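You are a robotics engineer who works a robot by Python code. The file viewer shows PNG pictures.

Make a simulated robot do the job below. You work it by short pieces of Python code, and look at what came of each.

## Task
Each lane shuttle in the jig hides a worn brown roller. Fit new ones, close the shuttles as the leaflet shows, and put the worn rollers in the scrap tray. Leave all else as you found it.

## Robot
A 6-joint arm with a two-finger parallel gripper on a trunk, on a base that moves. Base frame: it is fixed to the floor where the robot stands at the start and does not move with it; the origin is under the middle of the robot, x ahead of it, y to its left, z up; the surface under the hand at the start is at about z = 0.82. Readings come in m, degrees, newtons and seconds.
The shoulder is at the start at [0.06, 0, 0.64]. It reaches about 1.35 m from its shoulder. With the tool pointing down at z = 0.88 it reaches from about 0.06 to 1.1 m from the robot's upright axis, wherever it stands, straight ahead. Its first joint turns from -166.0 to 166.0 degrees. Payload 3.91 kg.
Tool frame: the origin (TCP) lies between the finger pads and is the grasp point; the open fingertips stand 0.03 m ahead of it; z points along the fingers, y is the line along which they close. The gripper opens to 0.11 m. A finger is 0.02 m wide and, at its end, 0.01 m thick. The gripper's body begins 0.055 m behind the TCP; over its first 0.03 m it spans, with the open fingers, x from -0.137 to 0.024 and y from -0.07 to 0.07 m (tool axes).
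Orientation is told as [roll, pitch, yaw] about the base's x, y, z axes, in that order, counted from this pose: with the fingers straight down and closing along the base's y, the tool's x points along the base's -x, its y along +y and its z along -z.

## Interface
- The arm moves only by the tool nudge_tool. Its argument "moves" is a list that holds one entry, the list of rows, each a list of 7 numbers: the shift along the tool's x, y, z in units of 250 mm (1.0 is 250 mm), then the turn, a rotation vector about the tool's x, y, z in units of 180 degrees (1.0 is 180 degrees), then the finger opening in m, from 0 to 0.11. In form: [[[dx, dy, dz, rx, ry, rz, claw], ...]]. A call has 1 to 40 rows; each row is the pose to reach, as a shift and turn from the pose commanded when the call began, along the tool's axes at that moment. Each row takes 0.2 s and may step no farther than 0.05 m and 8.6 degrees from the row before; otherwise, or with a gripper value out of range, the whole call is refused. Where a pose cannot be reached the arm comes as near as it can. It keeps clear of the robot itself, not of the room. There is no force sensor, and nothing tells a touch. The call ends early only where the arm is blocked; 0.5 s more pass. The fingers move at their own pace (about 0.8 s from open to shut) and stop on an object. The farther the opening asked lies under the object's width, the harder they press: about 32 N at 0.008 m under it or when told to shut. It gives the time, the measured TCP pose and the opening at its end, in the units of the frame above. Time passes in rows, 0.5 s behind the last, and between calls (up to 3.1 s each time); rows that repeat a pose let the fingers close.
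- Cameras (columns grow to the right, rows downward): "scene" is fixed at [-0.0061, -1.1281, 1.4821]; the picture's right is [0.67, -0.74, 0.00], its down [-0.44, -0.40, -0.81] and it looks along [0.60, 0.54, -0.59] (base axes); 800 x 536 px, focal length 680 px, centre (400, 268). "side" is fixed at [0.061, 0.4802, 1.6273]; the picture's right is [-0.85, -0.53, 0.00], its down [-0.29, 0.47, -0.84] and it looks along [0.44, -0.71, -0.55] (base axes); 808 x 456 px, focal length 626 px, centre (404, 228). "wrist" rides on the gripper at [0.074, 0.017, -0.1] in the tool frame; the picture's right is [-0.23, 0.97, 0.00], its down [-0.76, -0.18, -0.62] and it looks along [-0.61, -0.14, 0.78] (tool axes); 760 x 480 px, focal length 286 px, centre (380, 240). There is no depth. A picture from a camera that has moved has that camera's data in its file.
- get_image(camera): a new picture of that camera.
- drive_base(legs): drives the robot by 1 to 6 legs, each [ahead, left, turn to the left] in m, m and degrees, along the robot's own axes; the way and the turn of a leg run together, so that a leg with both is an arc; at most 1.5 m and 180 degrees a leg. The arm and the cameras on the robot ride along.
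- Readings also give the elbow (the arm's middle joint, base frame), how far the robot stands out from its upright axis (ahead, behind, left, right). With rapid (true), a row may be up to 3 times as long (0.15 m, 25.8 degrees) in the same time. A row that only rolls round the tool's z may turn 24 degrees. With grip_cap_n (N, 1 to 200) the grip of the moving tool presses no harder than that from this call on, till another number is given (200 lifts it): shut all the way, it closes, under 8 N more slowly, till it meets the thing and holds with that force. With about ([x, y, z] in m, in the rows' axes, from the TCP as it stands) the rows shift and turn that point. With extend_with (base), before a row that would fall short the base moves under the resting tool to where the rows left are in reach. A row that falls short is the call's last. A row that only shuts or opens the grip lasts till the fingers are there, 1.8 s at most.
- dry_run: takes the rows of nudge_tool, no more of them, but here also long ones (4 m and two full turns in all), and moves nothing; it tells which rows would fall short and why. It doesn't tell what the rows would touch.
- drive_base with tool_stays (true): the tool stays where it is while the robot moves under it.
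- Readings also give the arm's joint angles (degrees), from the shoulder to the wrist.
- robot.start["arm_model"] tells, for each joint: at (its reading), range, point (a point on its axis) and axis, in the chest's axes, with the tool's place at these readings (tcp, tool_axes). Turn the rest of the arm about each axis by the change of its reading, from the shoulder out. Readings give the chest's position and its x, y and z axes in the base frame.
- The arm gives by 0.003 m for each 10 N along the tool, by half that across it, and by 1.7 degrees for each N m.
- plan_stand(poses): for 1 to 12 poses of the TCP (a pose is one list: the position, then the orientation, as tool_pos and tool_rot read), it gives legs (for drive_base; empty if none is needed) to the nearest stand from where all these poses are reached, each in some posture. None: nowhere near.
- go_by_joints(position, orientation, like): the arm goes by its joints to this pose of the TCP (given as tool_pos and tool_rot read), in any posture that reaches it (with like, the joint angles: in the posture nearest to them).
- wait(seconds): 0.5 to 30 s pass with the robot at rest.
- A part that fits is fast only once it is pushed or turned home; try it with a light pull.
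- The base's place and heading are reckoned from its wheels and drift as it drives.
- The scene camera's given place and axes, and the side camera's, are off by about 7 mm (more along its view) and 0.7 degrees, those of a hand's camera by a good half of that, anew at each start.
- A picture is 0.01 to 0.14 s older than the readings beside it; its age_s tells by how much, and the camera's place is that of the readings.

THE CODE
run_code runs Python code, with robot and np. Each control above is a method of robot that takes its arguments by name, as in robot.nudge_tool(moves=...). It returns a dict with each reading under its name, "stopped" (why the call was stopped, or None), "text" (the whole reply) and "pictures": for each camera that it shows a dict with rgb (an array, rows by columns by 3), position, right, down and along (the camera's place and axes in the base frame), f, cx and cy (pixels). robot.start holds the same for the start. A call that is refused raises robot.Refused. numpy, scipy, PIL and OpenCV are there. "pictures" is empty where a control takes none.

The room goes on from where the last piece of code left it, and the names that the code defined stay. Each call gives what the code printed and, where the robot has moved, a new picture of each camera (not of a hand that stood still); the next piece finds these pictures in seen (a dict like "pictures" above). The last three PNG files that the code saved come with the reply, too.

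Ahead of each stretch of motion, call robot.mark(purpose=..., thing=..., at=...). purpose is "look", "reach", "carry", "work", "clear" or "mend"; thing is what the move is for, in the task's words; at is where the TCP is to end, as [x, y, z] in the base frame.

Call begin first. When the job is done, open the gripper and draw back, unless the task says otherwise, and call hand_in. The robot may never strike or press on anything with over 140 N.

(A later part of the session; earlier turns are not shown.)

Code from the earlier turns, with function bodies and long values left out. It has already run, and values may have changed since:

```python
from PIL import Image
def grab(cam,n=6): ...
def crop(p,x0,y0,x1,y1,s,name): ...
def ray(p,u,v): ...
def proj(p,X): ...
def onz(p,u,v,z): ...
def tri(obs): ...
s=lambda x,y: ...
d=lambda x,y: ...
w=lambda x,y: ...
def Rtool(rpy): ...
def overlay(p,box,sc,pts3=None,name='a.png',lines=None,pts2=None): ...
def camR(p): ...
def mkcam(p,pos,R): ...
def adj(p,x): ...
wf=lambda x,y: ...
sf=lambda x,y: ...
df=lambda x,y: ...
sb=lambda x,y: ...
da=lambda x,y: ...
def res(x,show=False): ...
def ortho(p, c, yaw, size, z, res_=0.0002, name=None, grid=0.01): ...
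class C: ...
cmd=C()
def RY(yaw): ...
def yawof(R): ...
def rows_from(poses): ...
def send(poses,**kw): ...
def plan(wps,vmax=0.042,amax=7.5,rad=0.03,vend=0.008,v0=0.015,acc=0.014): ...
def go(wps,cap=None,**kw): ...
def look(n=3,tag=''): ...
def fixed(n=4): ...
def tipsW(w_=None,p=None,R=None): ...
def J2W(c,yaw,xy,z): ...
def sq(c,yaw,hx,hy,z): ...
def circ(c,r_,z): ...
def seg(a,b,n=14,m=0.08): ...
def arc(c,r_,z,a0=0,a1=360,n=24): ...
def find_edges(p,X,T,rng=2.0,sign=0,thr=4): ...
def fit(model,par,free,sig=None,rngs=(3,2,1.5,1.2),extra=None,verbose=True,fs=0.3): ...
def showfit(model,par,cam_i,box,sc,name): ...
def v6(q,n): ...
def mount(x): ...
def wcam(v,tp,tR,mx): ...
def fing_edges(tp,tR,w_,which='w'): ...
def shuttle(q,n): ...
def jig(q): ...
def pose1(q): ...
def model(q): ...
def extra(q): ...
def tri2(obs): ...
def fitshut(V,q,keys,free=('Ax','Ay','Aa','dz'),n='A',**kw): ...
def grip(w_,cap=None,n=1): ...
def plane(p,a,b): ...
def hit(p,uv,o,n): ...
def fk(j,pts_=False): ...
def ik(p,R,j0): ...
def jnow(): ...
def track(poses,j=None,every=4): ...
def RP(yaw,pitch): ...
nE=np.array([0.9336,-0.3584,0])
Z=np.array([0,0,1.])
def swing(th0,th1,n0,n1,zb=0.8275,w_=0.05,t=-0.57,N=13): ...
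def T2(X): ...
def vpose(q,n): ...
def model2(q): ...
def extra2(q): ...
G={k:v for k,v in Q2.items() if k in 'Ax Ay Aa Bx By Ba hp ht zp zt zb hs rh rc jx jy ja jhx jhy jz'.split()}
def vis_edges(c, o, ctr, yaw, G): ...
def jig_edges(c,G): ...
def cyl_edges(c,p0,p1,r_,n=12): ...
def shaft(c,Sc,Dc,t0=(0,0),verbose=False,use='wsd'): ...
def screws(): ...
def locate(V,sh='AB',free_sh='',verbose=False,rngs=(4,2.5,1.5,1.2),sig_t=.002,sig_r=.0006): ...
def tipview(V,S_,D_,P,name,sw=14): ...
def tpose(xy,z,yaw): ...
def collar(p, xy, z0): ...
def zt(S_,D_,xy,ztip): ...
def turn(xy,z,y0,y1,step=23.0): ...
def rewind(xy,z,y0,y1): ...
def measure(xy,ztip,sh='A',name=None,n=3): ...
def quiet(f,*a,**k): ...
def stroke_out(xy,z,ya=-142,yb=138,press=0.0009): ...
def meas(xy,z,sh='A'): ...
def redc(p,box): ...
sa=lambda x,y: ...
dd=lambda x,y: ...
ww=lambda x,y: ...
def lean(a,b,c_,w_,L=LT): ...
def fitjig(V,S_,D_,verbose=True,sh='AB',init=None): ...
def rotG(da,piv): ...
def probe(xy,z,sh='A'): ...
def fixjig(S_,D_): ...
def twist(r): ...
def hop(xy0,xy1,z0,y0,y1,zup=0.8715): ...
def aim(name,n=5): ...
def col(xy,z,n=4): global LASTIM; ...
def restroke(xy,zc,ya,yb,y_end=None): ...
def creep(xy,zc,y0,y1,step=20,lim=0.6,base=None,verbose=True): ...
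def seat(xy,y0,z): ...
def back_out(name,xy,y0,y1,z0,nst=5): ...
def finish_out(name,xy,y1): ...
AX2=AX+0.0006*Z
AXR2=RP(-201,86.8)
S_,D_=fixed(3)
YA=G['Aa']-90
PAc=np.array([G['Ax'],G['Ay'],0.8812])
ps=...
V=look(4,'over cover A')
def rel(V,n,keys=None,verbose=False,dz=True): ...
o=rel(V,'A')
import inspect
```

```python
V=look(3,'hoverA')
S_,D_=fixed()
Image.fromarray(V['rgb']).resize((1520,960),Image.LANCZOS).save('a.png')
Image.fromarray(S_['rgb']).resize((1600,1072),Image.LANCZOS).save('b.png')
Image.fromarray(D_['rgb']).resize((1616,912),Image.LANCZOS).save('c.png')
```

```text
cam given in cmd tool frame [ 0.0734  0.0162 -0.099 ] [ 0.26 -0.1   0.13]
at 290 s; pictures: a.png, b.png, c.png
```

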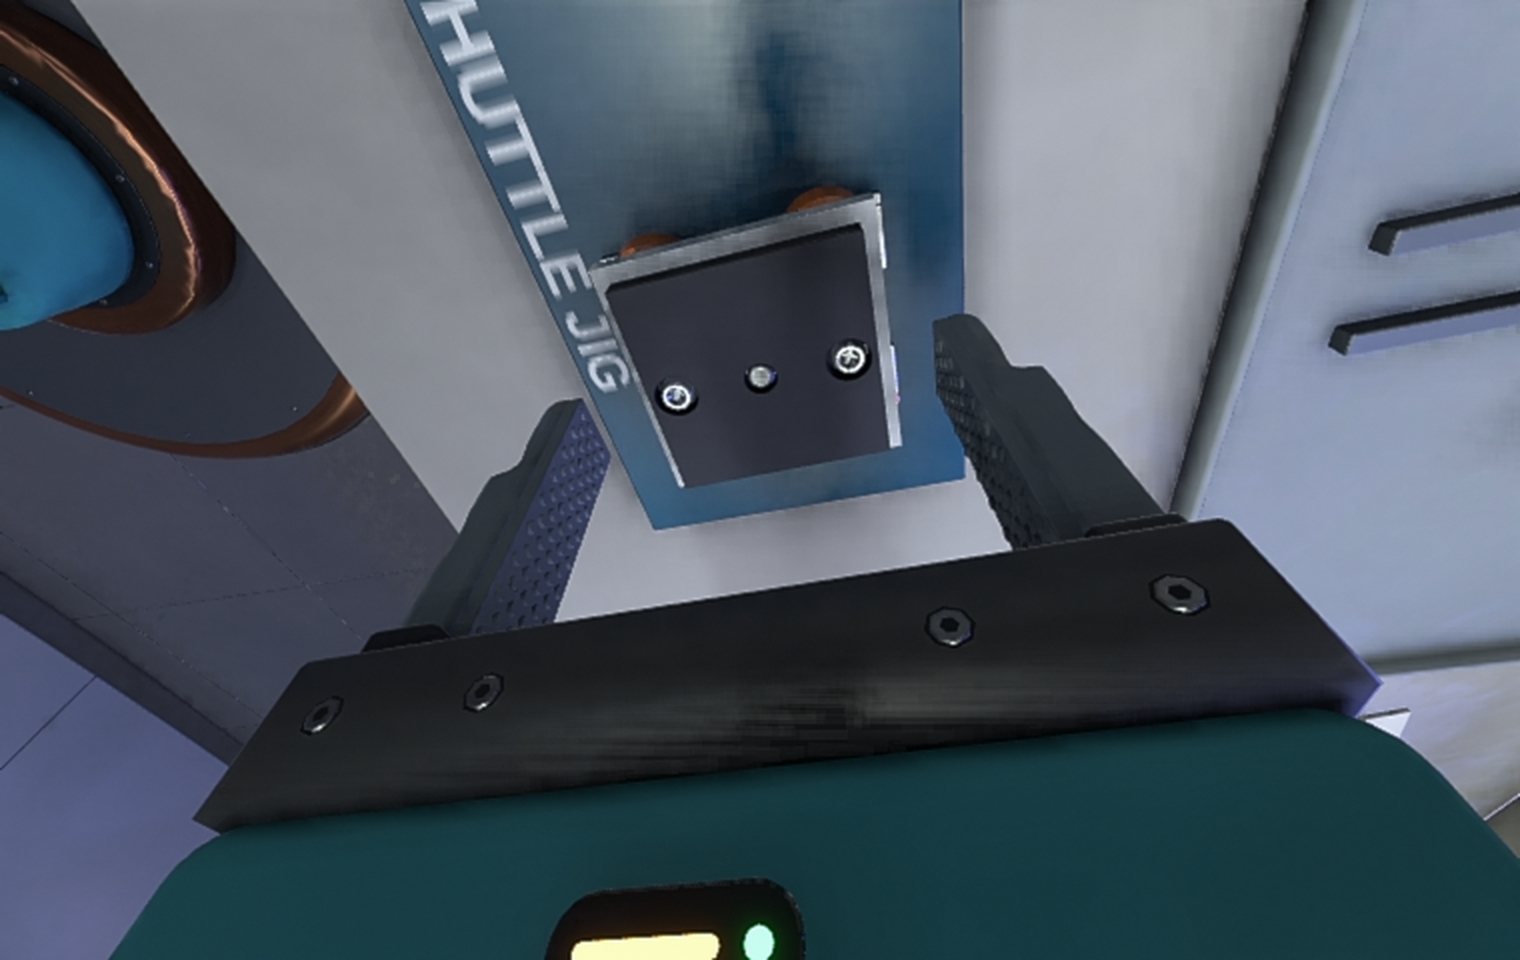

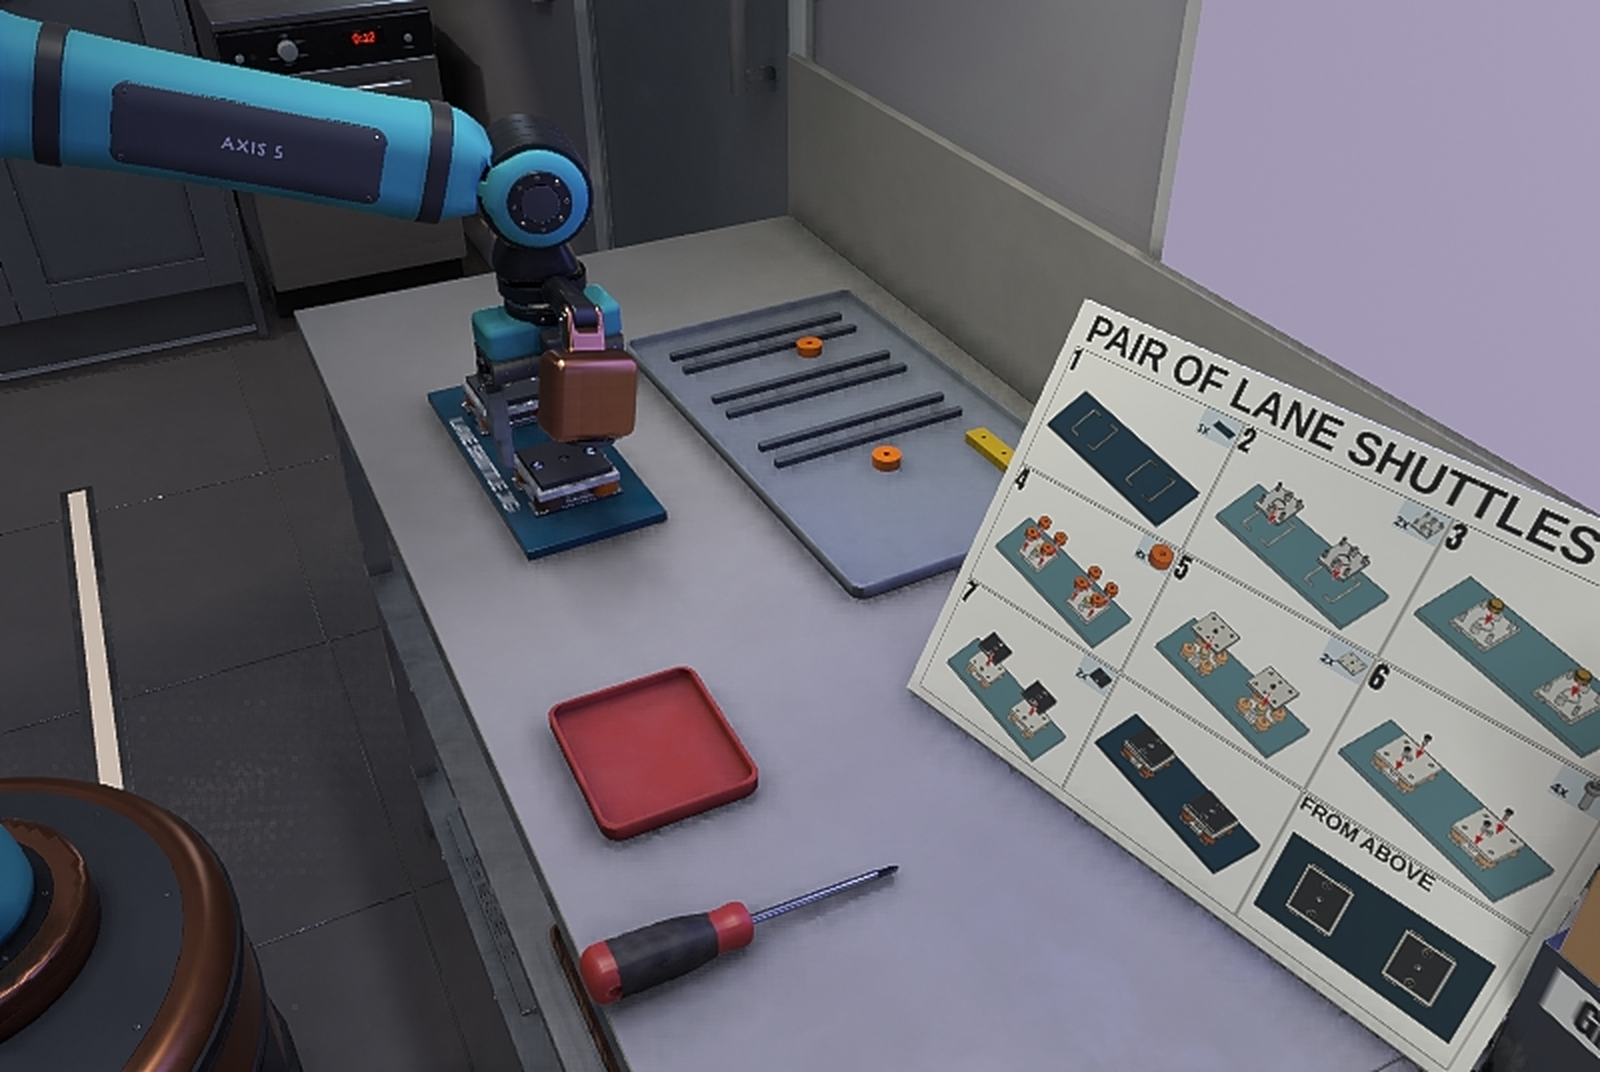

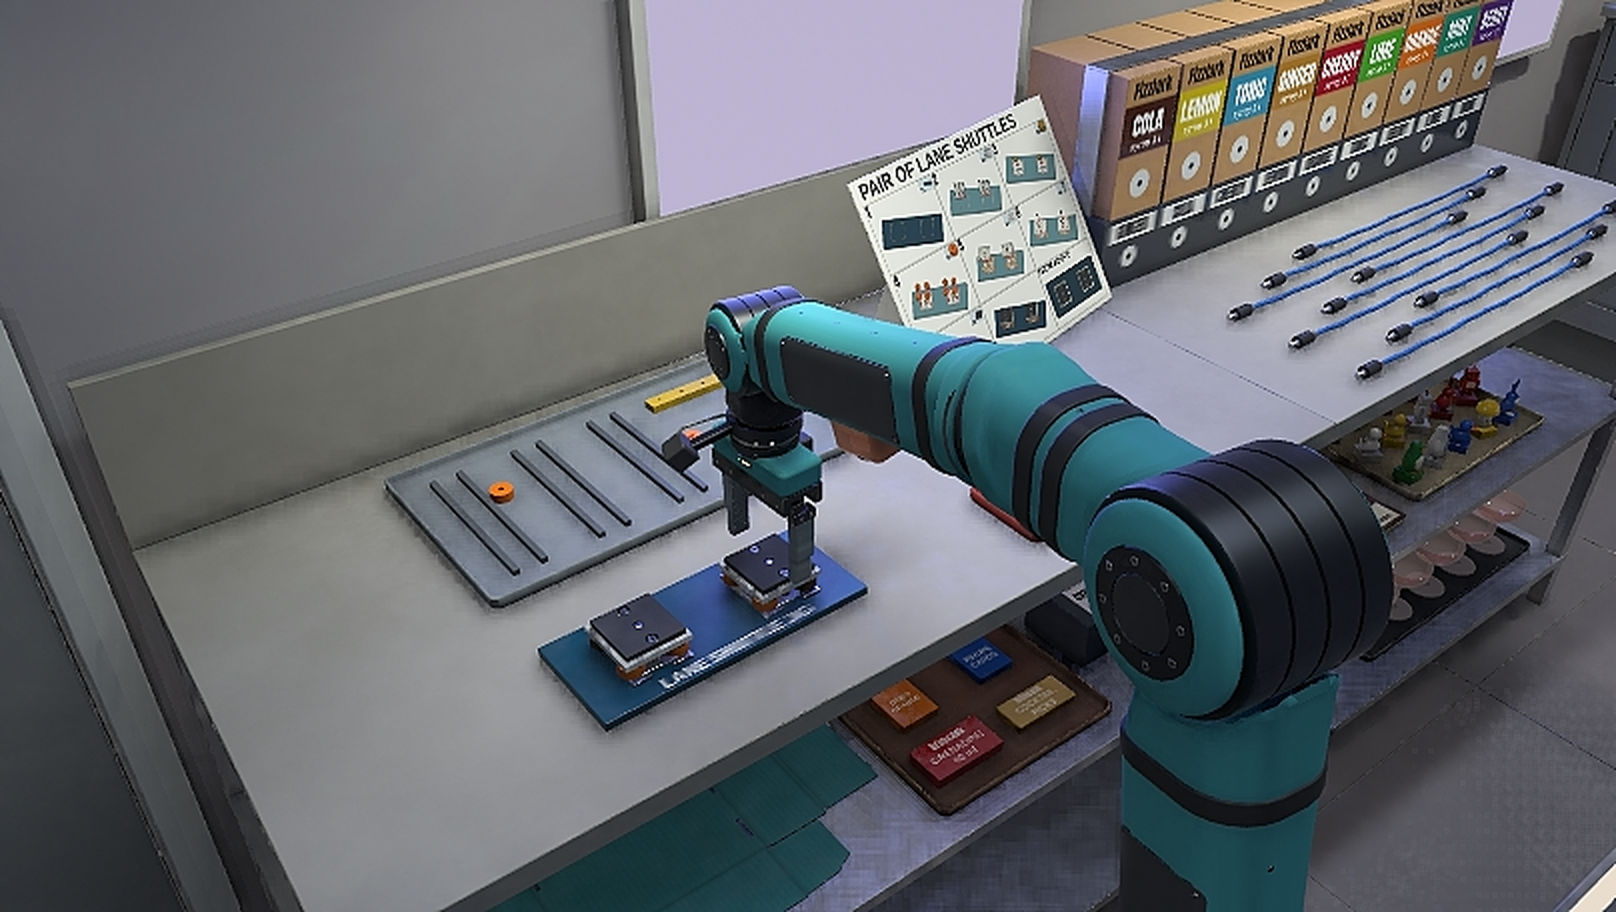

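```python
GA=np.array([0.5945,-0.3062,0.8802]); YA=-108.8
robot.mark(purpose='reach',thing='top plate with pad of the right shuttle',at=GA.tolist())
r=go([(GA,YA,0.084)],cap=18,vmax=0.012,vend=0.004,v0=0.008)
V=look(3,'atA'); o=rel(V,'A')
crop(V,220,60,560,300,4,'a.png')
S_,D_=fixed()
q=proj(S_,np.array([0.5945,-0.3062,0.85])); crop(S_,int(q[0]-50),int(q[1]-40),int(q[0]+50),int(q[1]+35),10,'b.png')
q=proj(D_,np.array([0.5945,-0.3062,0.85])); crop(D_,int(q[0]-45),int(q[1]-35),int(q[0]+45),int(q[1]+30),11,'c.png')
```

```text
t 290.7 cmd [ 0.5945 -0.3062  0.8802] [   0.     0.  -108.8] err mm [-0.2 -0.7 -0.5] rot [-0.1, -0.1, -108.7] w 0.0846 stopped None
cam given in cmd tool frame [ 0.0747  0.0167 -0.0998] [ 0.19 -0.08 -0.14]
A as seen [  0.5942  -0.3064 -19.0778  -0.001 ] n 84
at 291 s; pictures: scene, wrist, side, a.png, b.png, c.png
```

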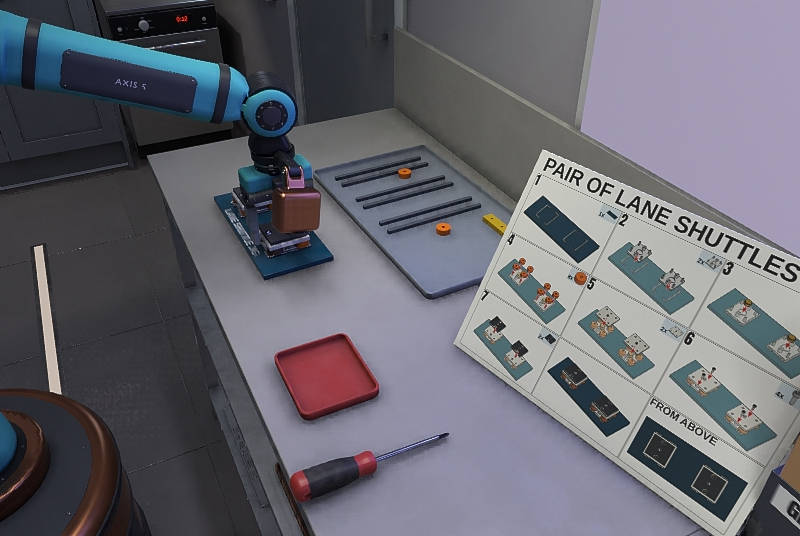

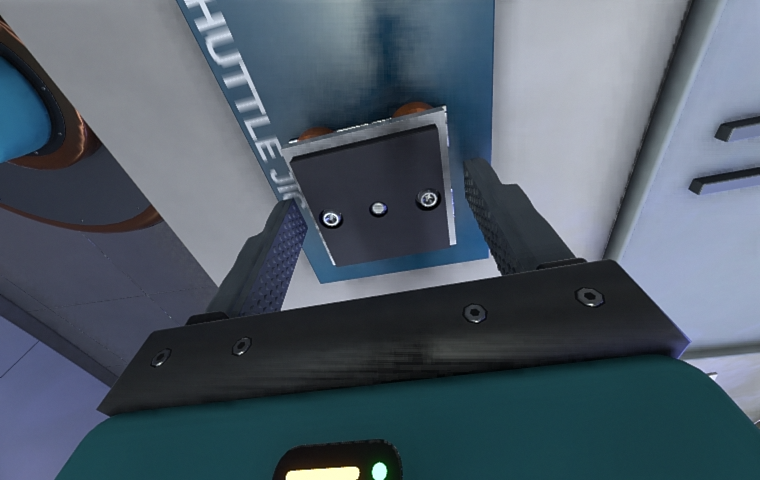

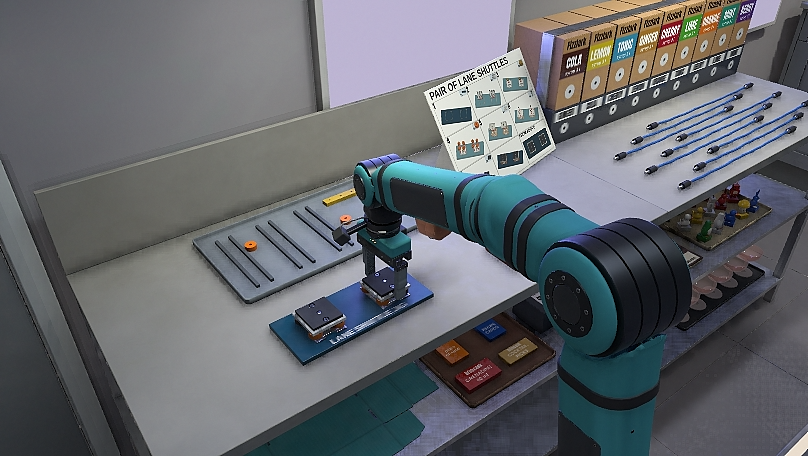

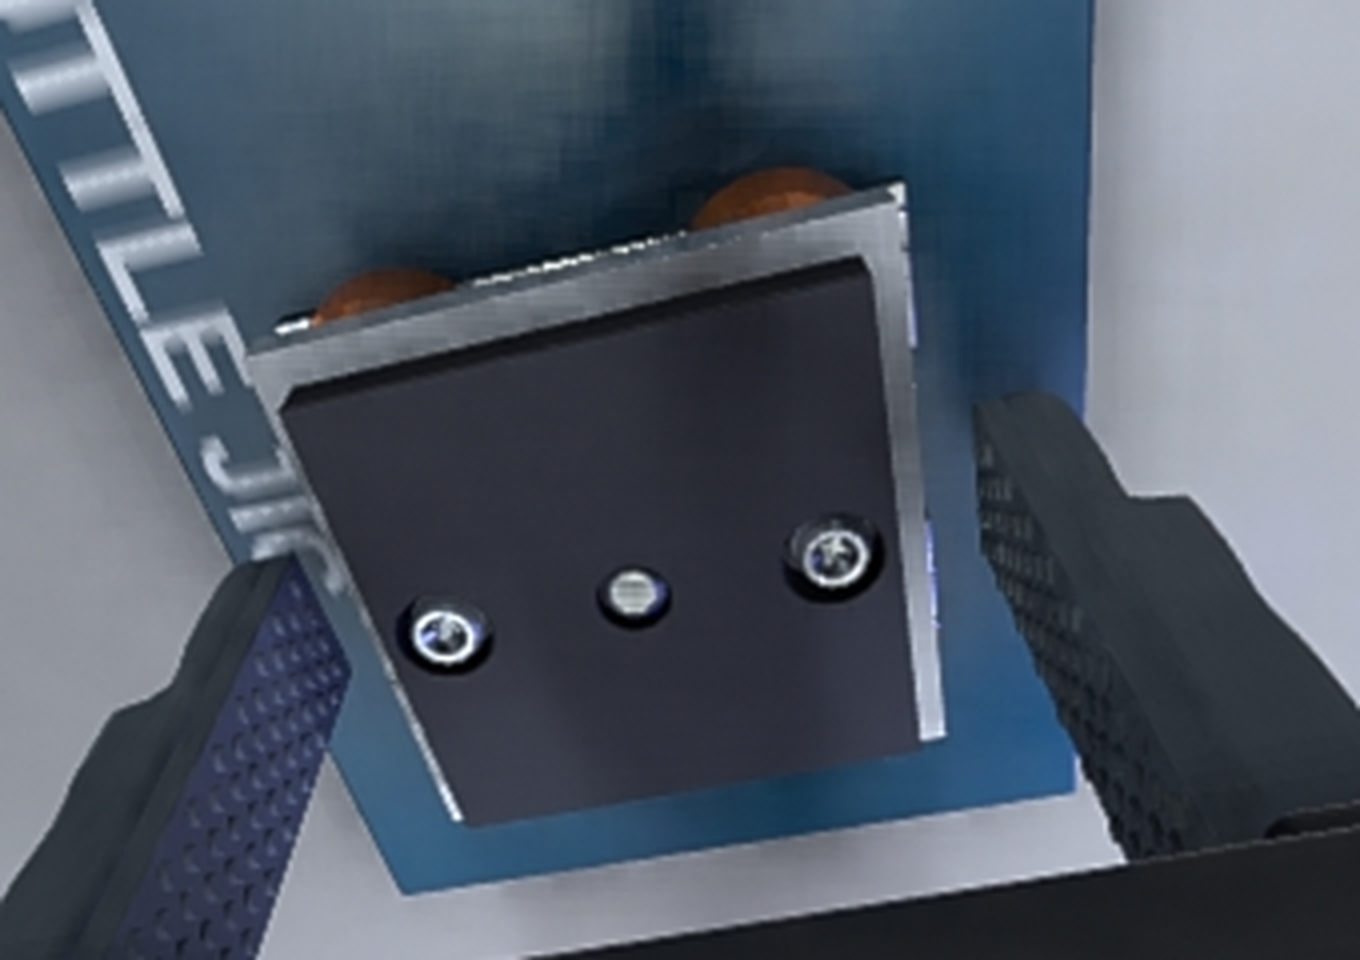

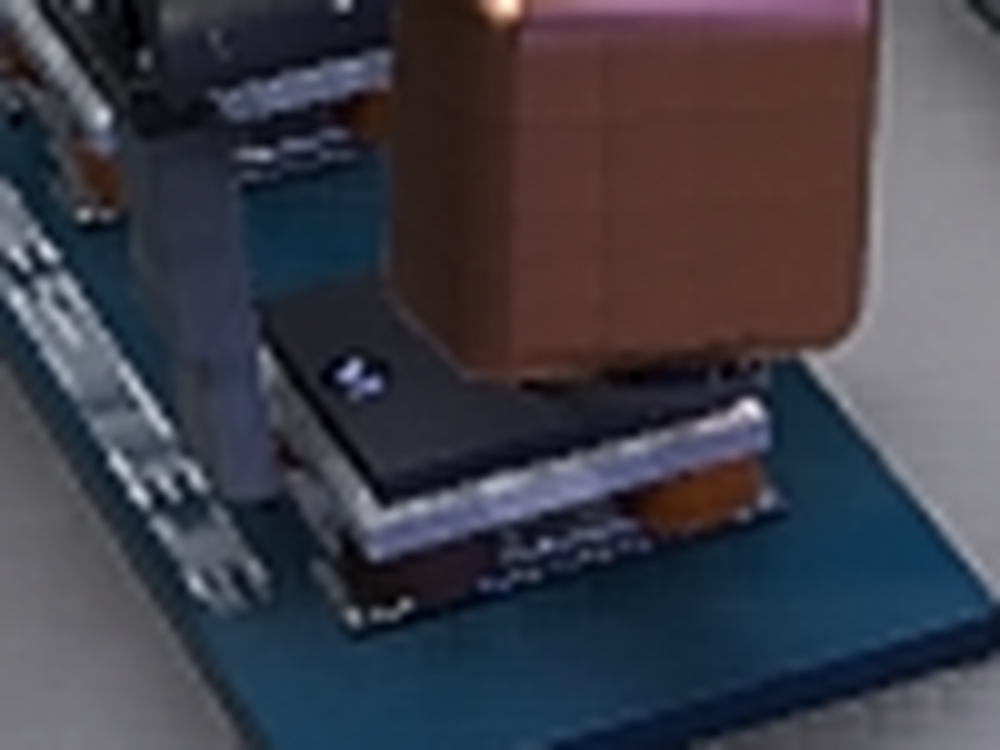

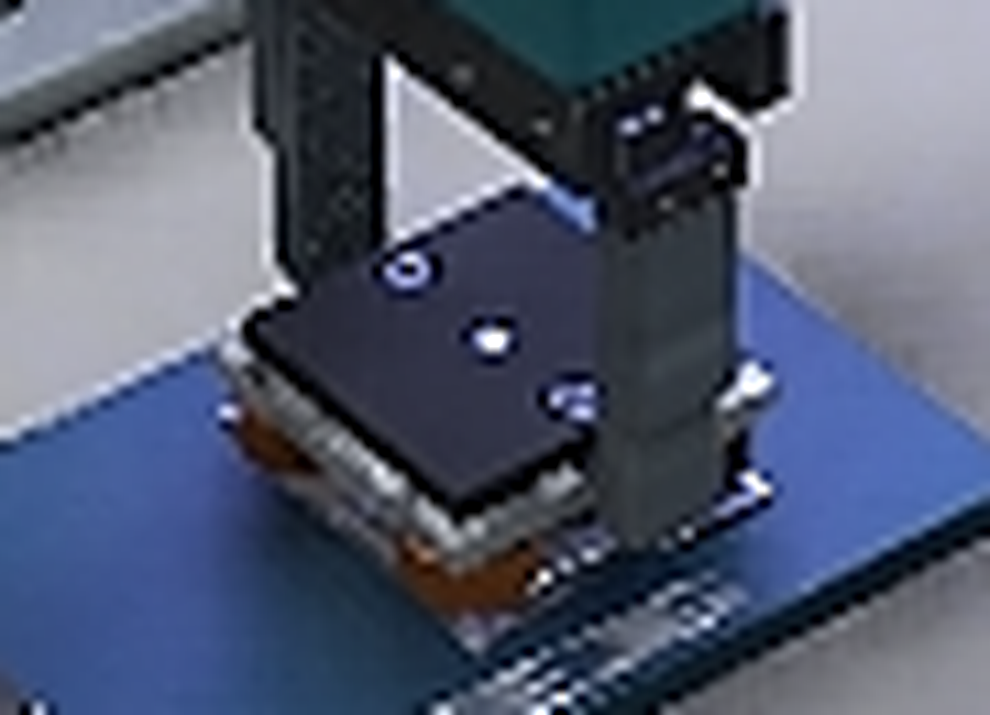

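```python
r=grip(0.0,cap=18)
V0=look(3,'gripA'); o=rel(V0,'A')
robot.mark(purpose='carry',thing='top plate with pad of the right shuttle, off its chassis',at=[0.795,-0.408,0.862])
r=go([(GA+[0,0,0.012],None,None)],vmax=0.003,v0=0.0015,vend=0.003,acc=0.001)
V=look(3,'liftA')
crop(V,220,40,560,300,4,'a.png')
S_,D_=fixed()
q=proj(S_,np.array([0.5945,-0.3062,0.85])); crop(S_,int(q[0]-50),int(q[1]-40),int(q[0]+50),int(q[1]+35),10,'b.png')
q=proj(D_,np.array([0.5945,-0.3062,0.85])); crop(D_,int(q[0]-45),int(q[1]-35),int(q[0]+45),int(q[1]+30),11,'c.png')
```

```text
t 291.7 cmd [ 0.5945 -0.3062  0.8802] [   0.     0.  -108.8] err mm [ 0.3 -1.   0.4] rot [-0.2, 0.0, -108.7] w 0.0719 stopped None
cam given in cmd tool frame [ 0.0733  0.0174 -0.0995] [ 0.34  0.07 -0.17]
A as seen [  0.5945  -0.3065 -19.1635  -0.0017] n 82
t 293.1 cmd [ 0.5945 -0.3062  0.8922] [   0.     0.  -108.8] err mm [ 1.   0.3 -0.6] rot [-0.2, 0.0, -108.7] w 0.0718 stopped None
cam given in cmd tool frame [ 0.0744  0.0168 -0.0996] [ 0.26 -0.06 -0.06]
at 293 s; pictures: scene, wrist, side, a.png, b.png, c.png
```

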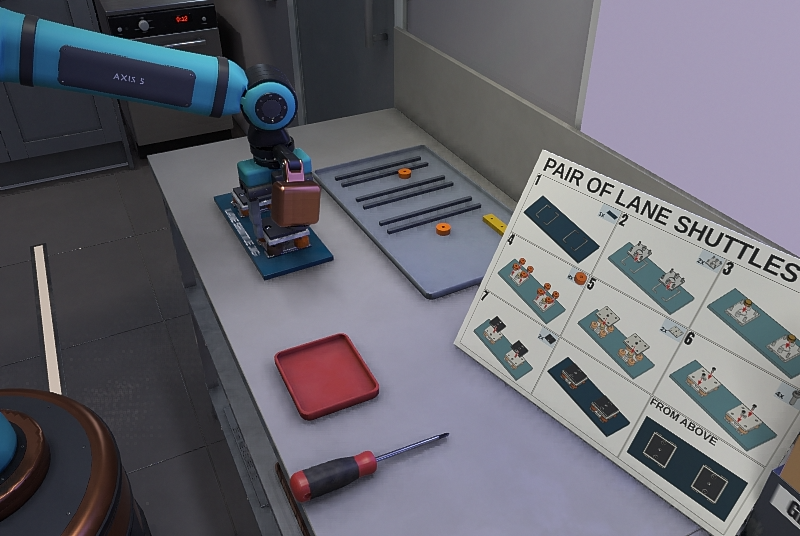

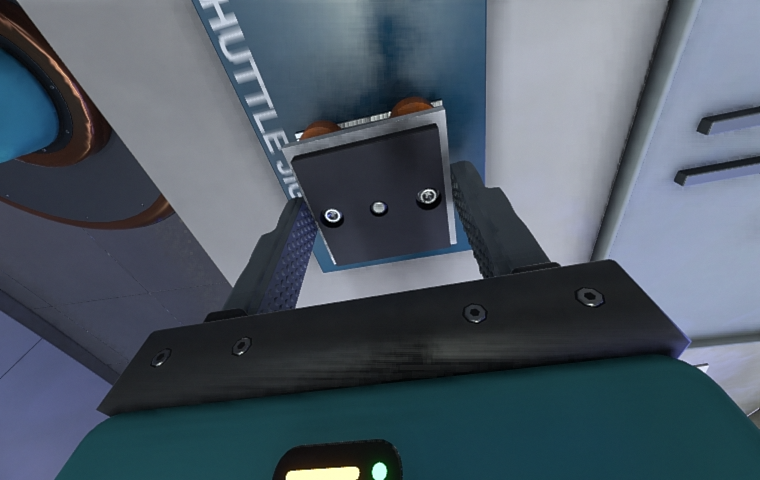

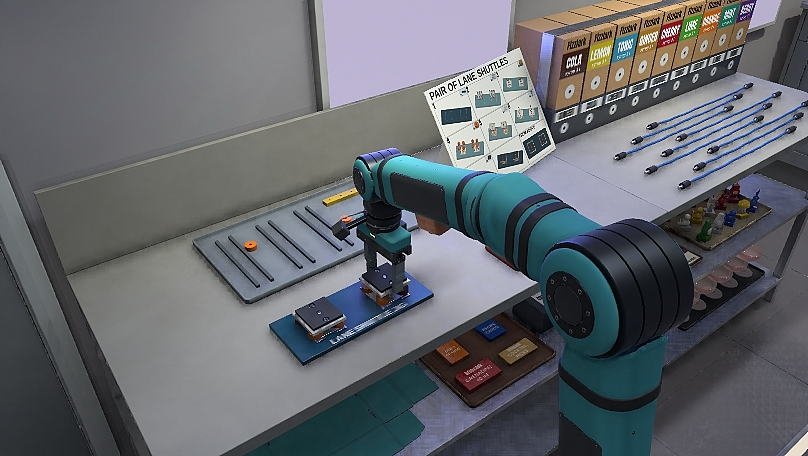

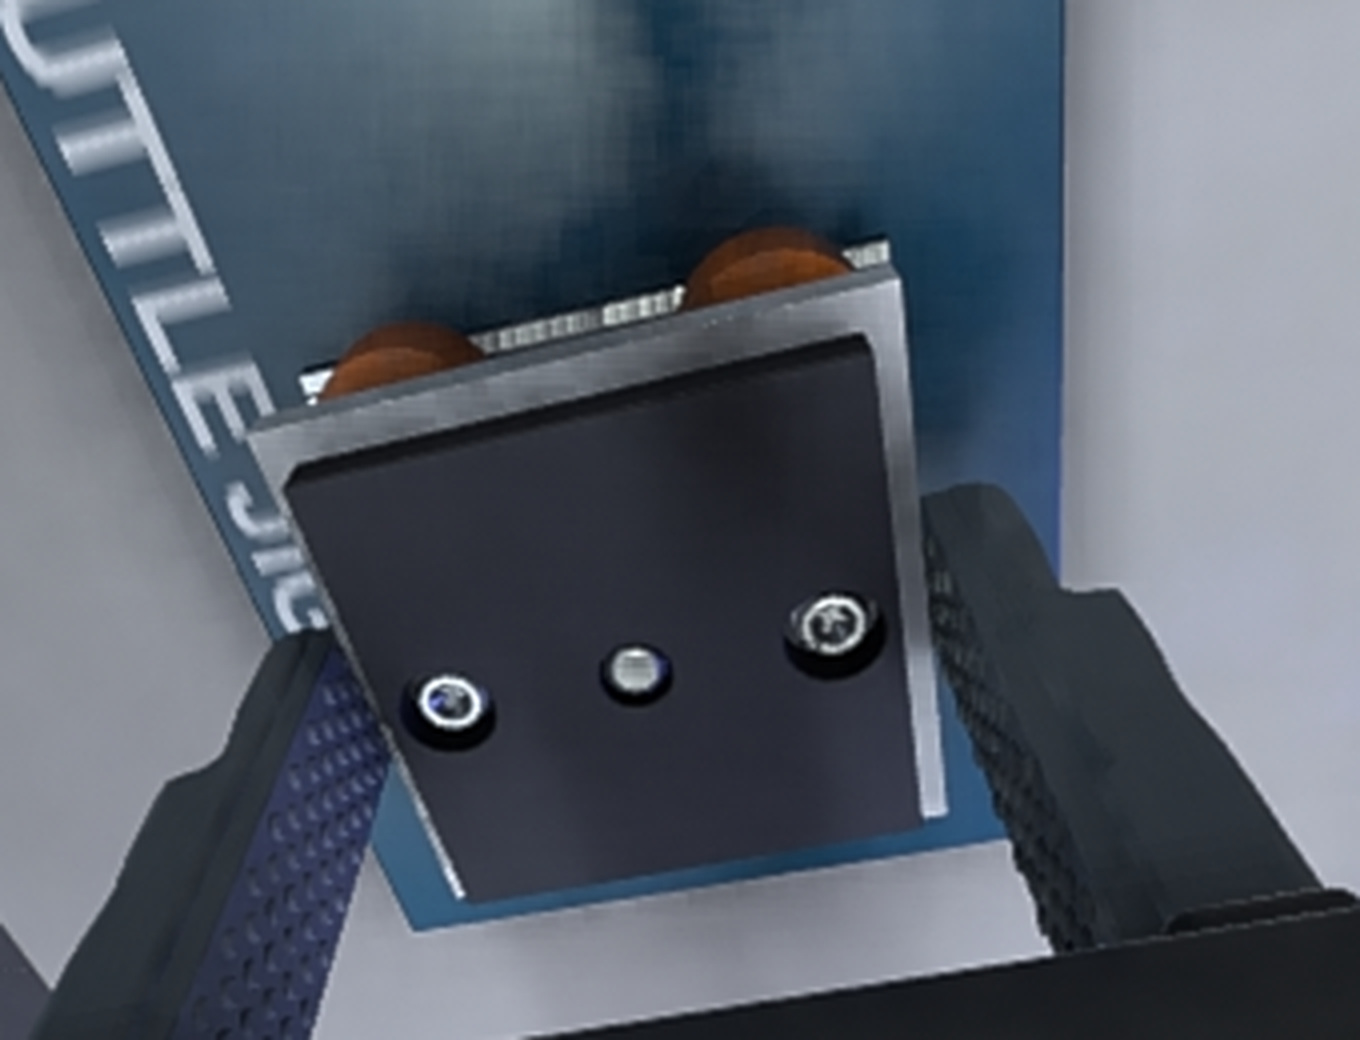

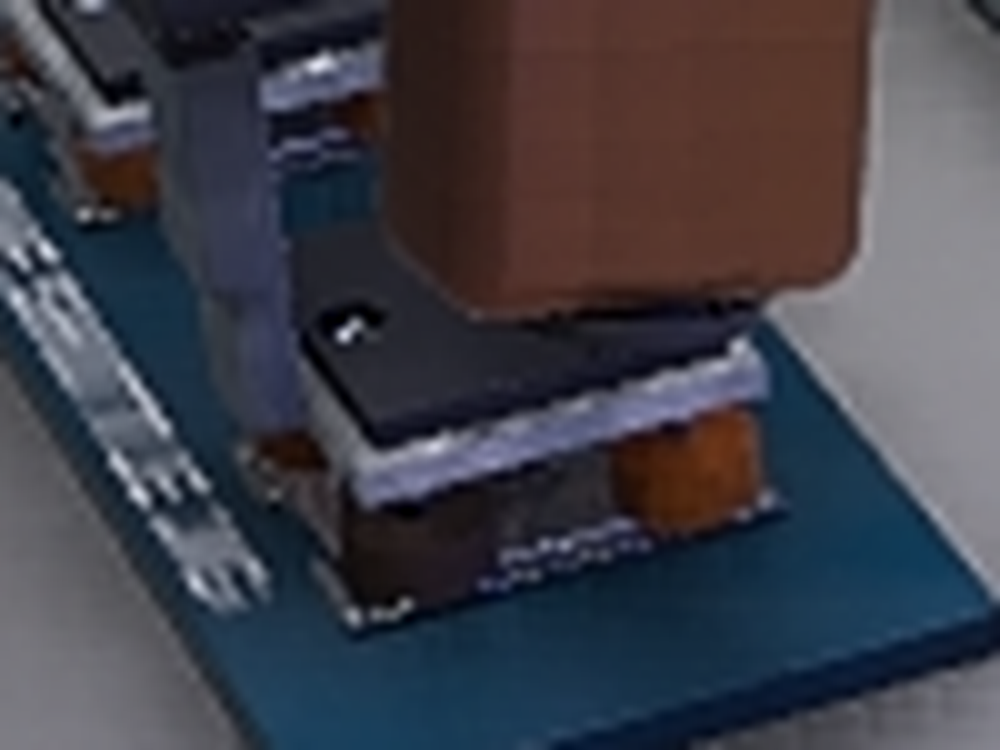

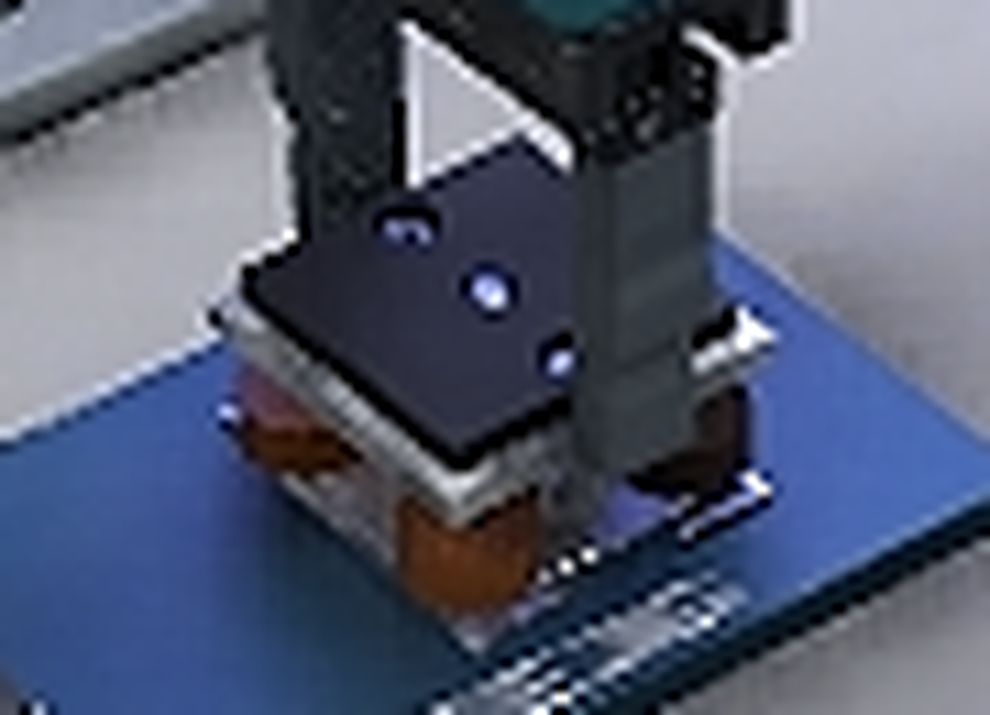

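```python
oA_hand=rel(V,'A') if False else None
VAhold=V
exj=np.array([np.cos(np.radians(-19.4)),np.sin(np.radians(-19.4)),0]); eyj=np.array([-exj[1],exj[0],0])
RA=np.array([0.752,-0.3932,0])+0.047*exj
print(RA)
r=go([(GA+[0,0,0.035],None,None,0.015),(np.r_[RA[:2],0.915],-109.3,None),(np.r_[RA[:2],0.882],None,None,0.02)],vmax=0.035,v0=0.008,vend=0.006,acc=0.009)
V=look(3,'railA')
Image.fromarray(V['rgb']).resize((1520,960),Image.LANCZOS).save('a.png')
S_,D_=fixed()
q=proj(S_,np.array([0.5945,-0.3062,0.85])); crop(S_,int(q[0]-50),int(q[1]-40),int(q[0]+50),int(q[1]+35),10,'b.png')
q=proj(S_,np.r_[RA[:2],0.84]); crop(S_,int(q[0]-60),int(q[1]-45),int(q[0]+60),int(q[1]+35),9,'c.png')
```

```text
[ 0.7963 -0.4088  0.    ]
t 295.8 cmd [ 0.7963 -0.4088  0.882 ] [   0.     0.  -109.3] err mm [ 0.7 -0.2 -1.1] rot [0.0, -0.2, -109.3] w 0.0718 stopped None
cam given in cmd tool frame [ 0.074   0.0162 -0.0993] [ 0.24 -0.22 -0.14]
at 296 s; pictures: scene, wrist, side, a.png, b.png, c.png
```

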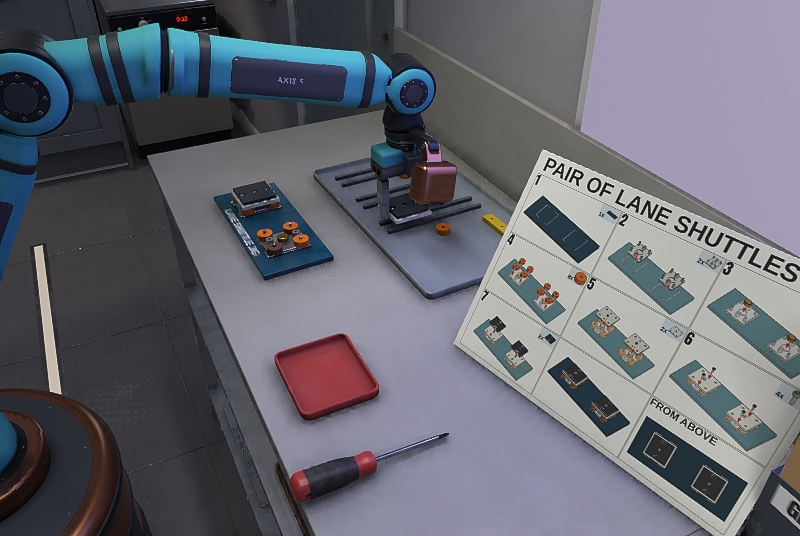

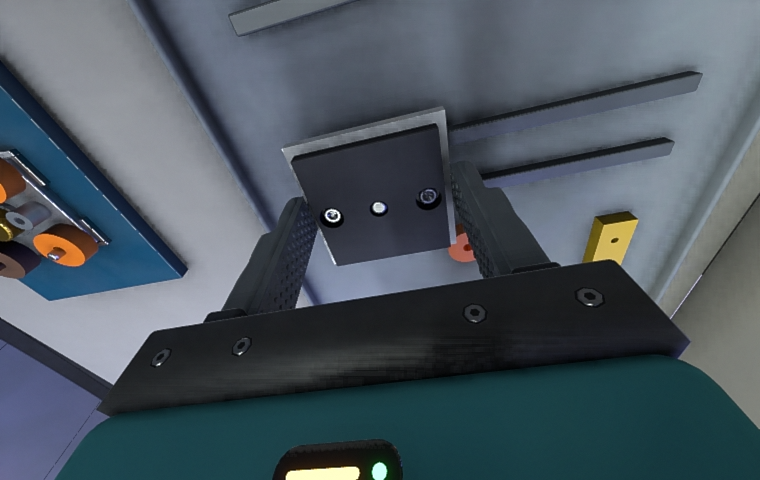

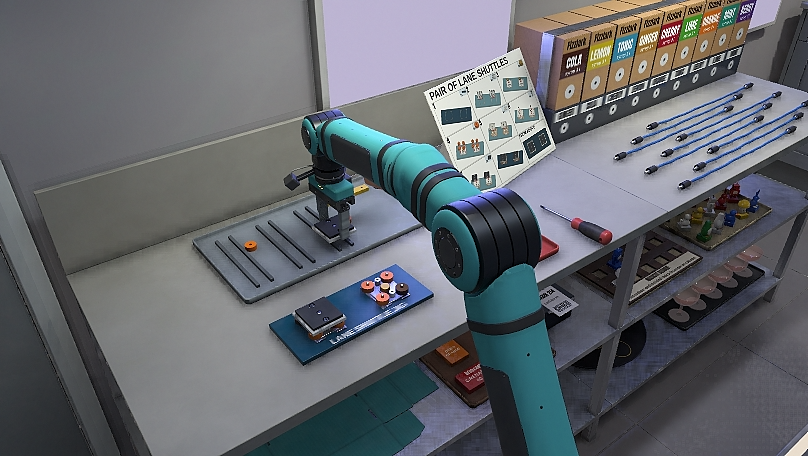

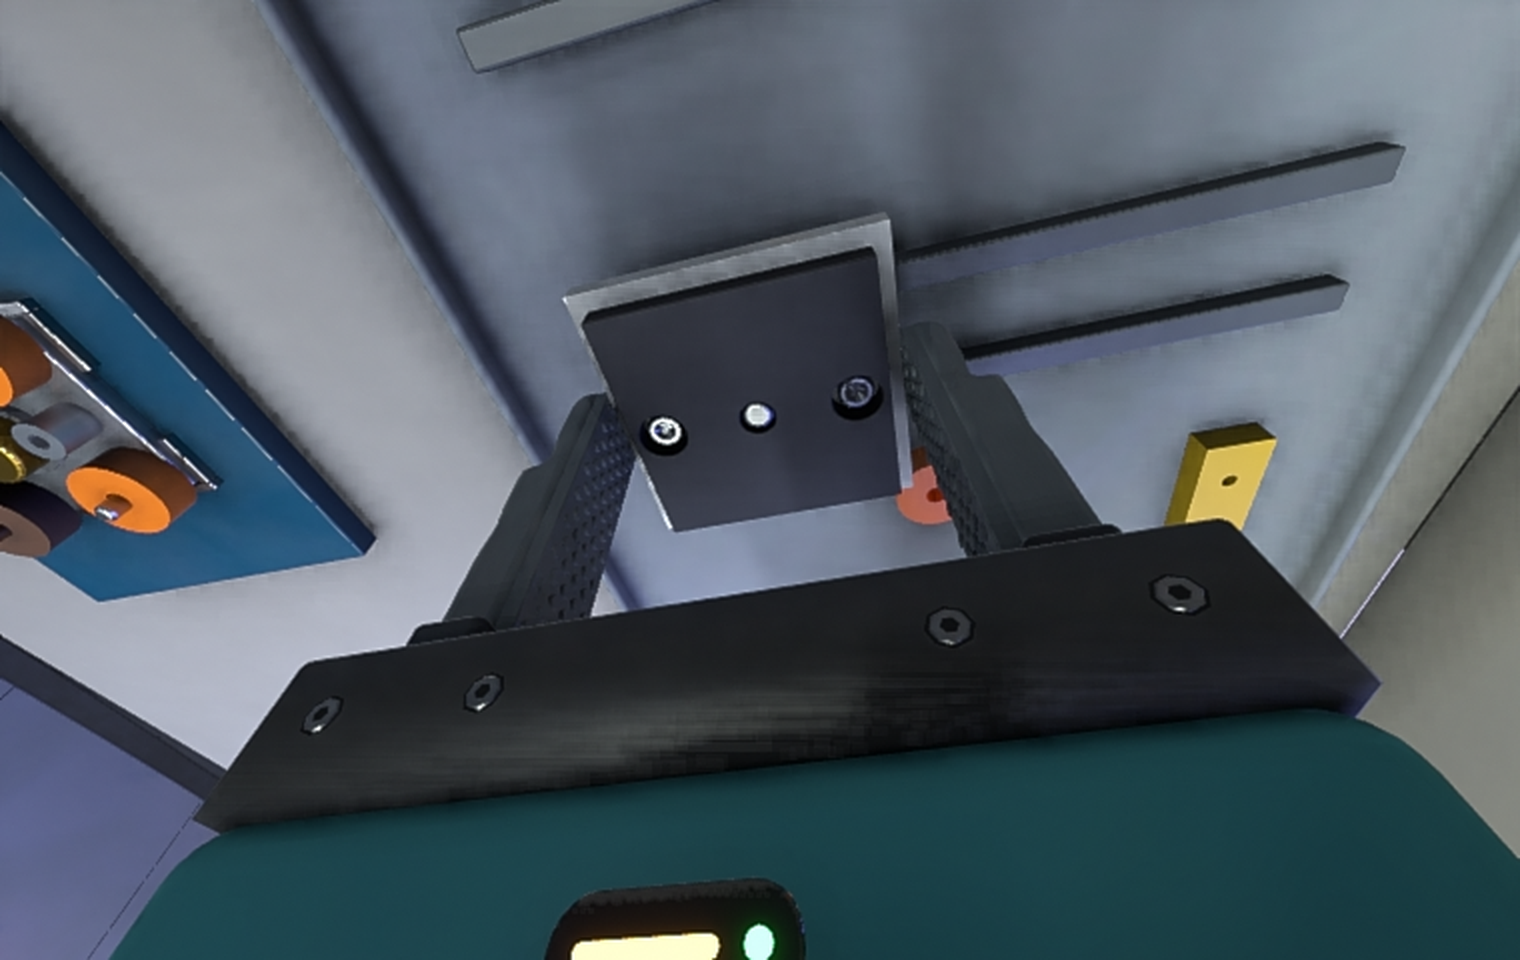

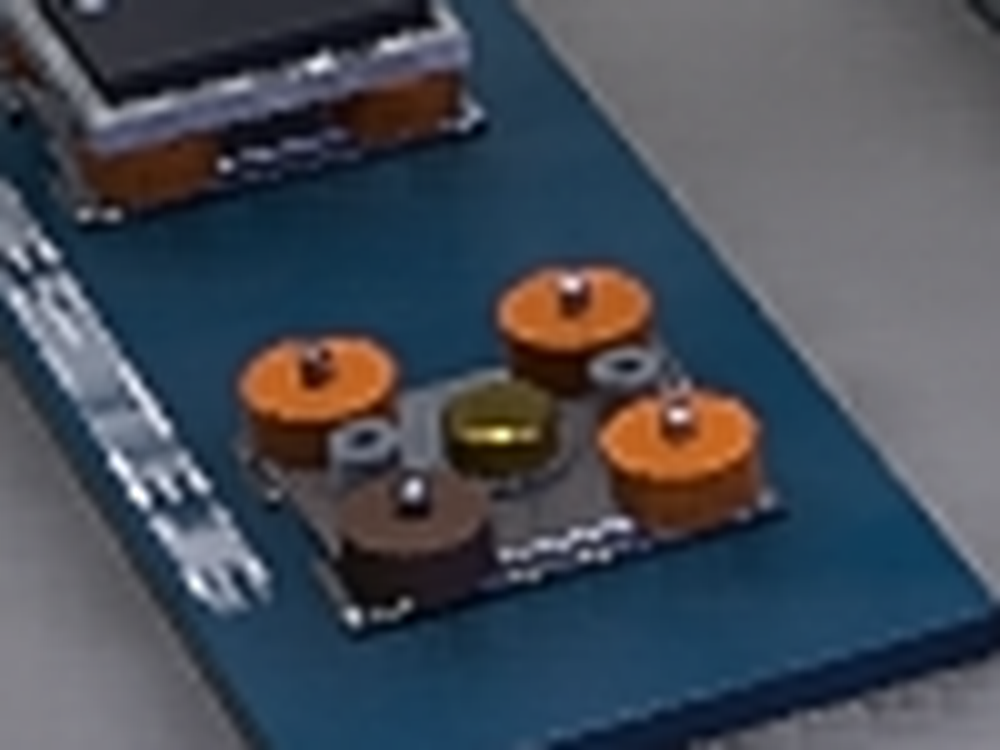

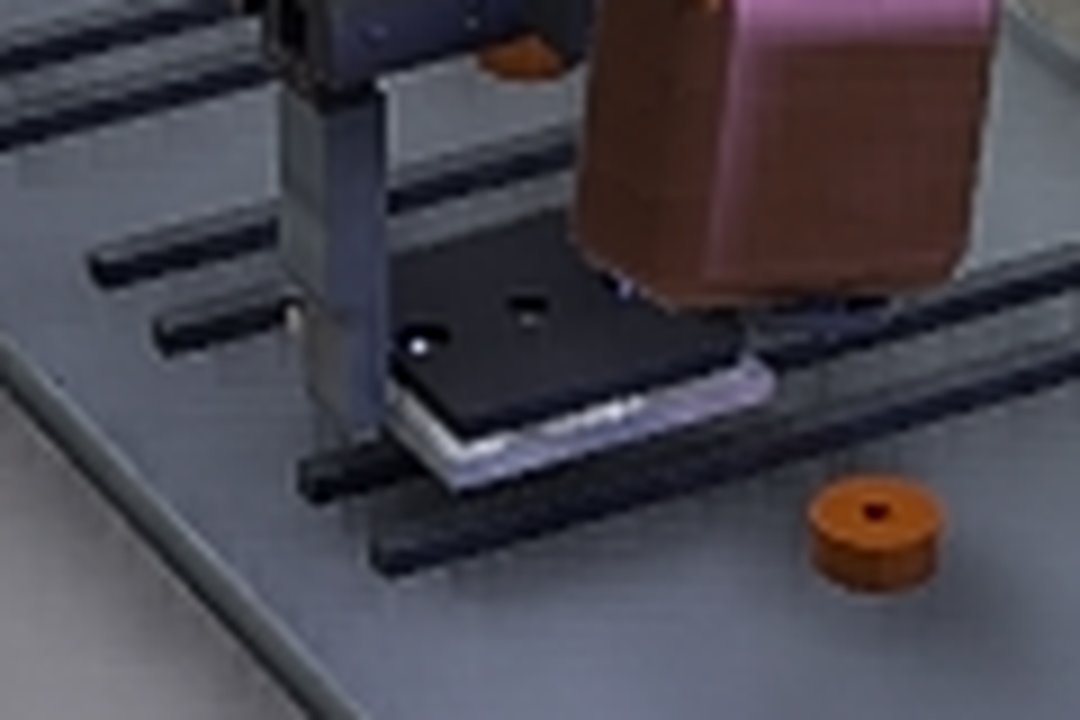

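```python
ortho(V,RA+0.06*exj,-19.4,(0.24,0.2),0.830,0.0002,'a.png')
# rail corners
for px in [(1404/2,147/2),(1395/2,180/2),(1348/2,284/2),(1341/2,309/2),(458/2,31/2),(478/2,71/2)]:
    P=onz(V,np.array(px),0.830); print(px,P,(P-RA)@exj,(P-RA)@eyj)
crop(V,560,50,740,200,7,'b.png')
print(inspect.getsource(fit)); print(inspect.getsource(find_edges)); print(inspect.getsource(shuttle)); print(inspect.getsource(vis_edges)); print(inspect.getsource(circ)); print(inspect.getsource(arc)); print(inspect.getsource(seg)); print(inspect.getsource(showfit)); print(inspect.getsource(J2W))
```

```text
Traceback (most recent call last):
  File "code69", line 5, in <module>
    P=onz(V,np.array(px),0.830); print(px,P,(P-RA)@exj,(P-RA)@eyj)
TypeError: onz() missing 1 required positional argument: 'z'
at 296 s; pictures: a.png
```

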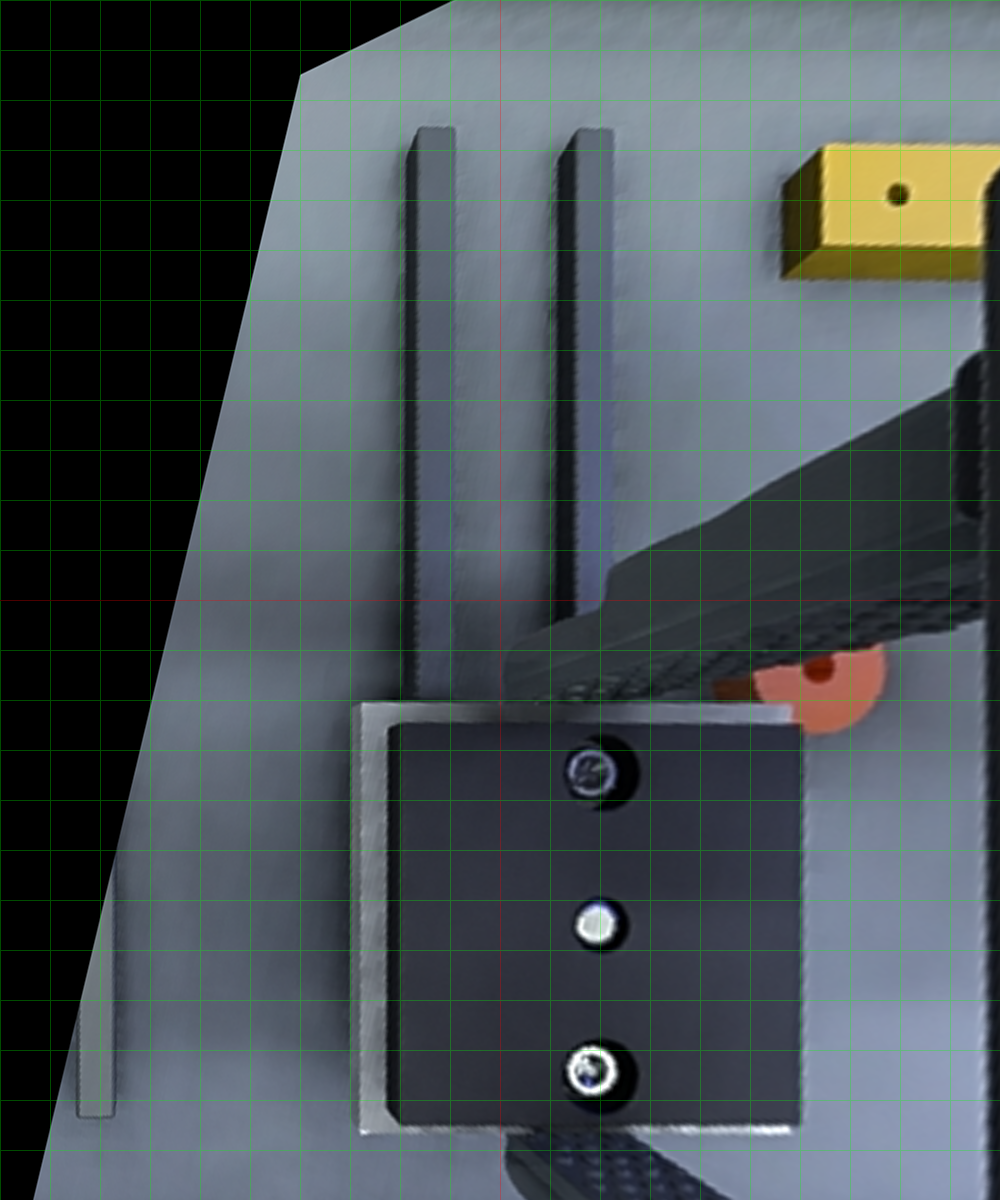

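```python
RA=RA-0.003*eyj
CA=np.r_[RA[:2],0.8612]
robot.mark(purpose='carry',thing='top plate with pad of the right shuttle, onto the rails',at=CA.tolist())
r=go([(CA+[0,0,0.007],None,None,0.008),(CA,None,None,0.003)],v0=0.005,vend=0.002,acc=0.003,rad=0.004)
V1=look(3,'railA2')
crop(V1,220,40,560,300,4,'a.png')
S_,D_=fixed()
q=proj(S_,np.r_[RA[:2],0.84]); crop(S_,int(q[0]-60),int(q[1]-45),int(q[0]+60),int(q[1]+35),9,'c.png')
```

```text
t 297.2 cmd [ 0.7953 -0.4116  0.8612] [   0.     0.  -109.3] err mm [-0.6  0.   1.3] rot [-0.1, -0.1, -109.3] w 0.0718 stopped None
cam given in cmd tool frame [ 0.0741  0.0165 -0.1005] [ 0.34 -0.18 -0.18]
at 297 s; pictures: scene, wrist, side, a.png, c.png
```

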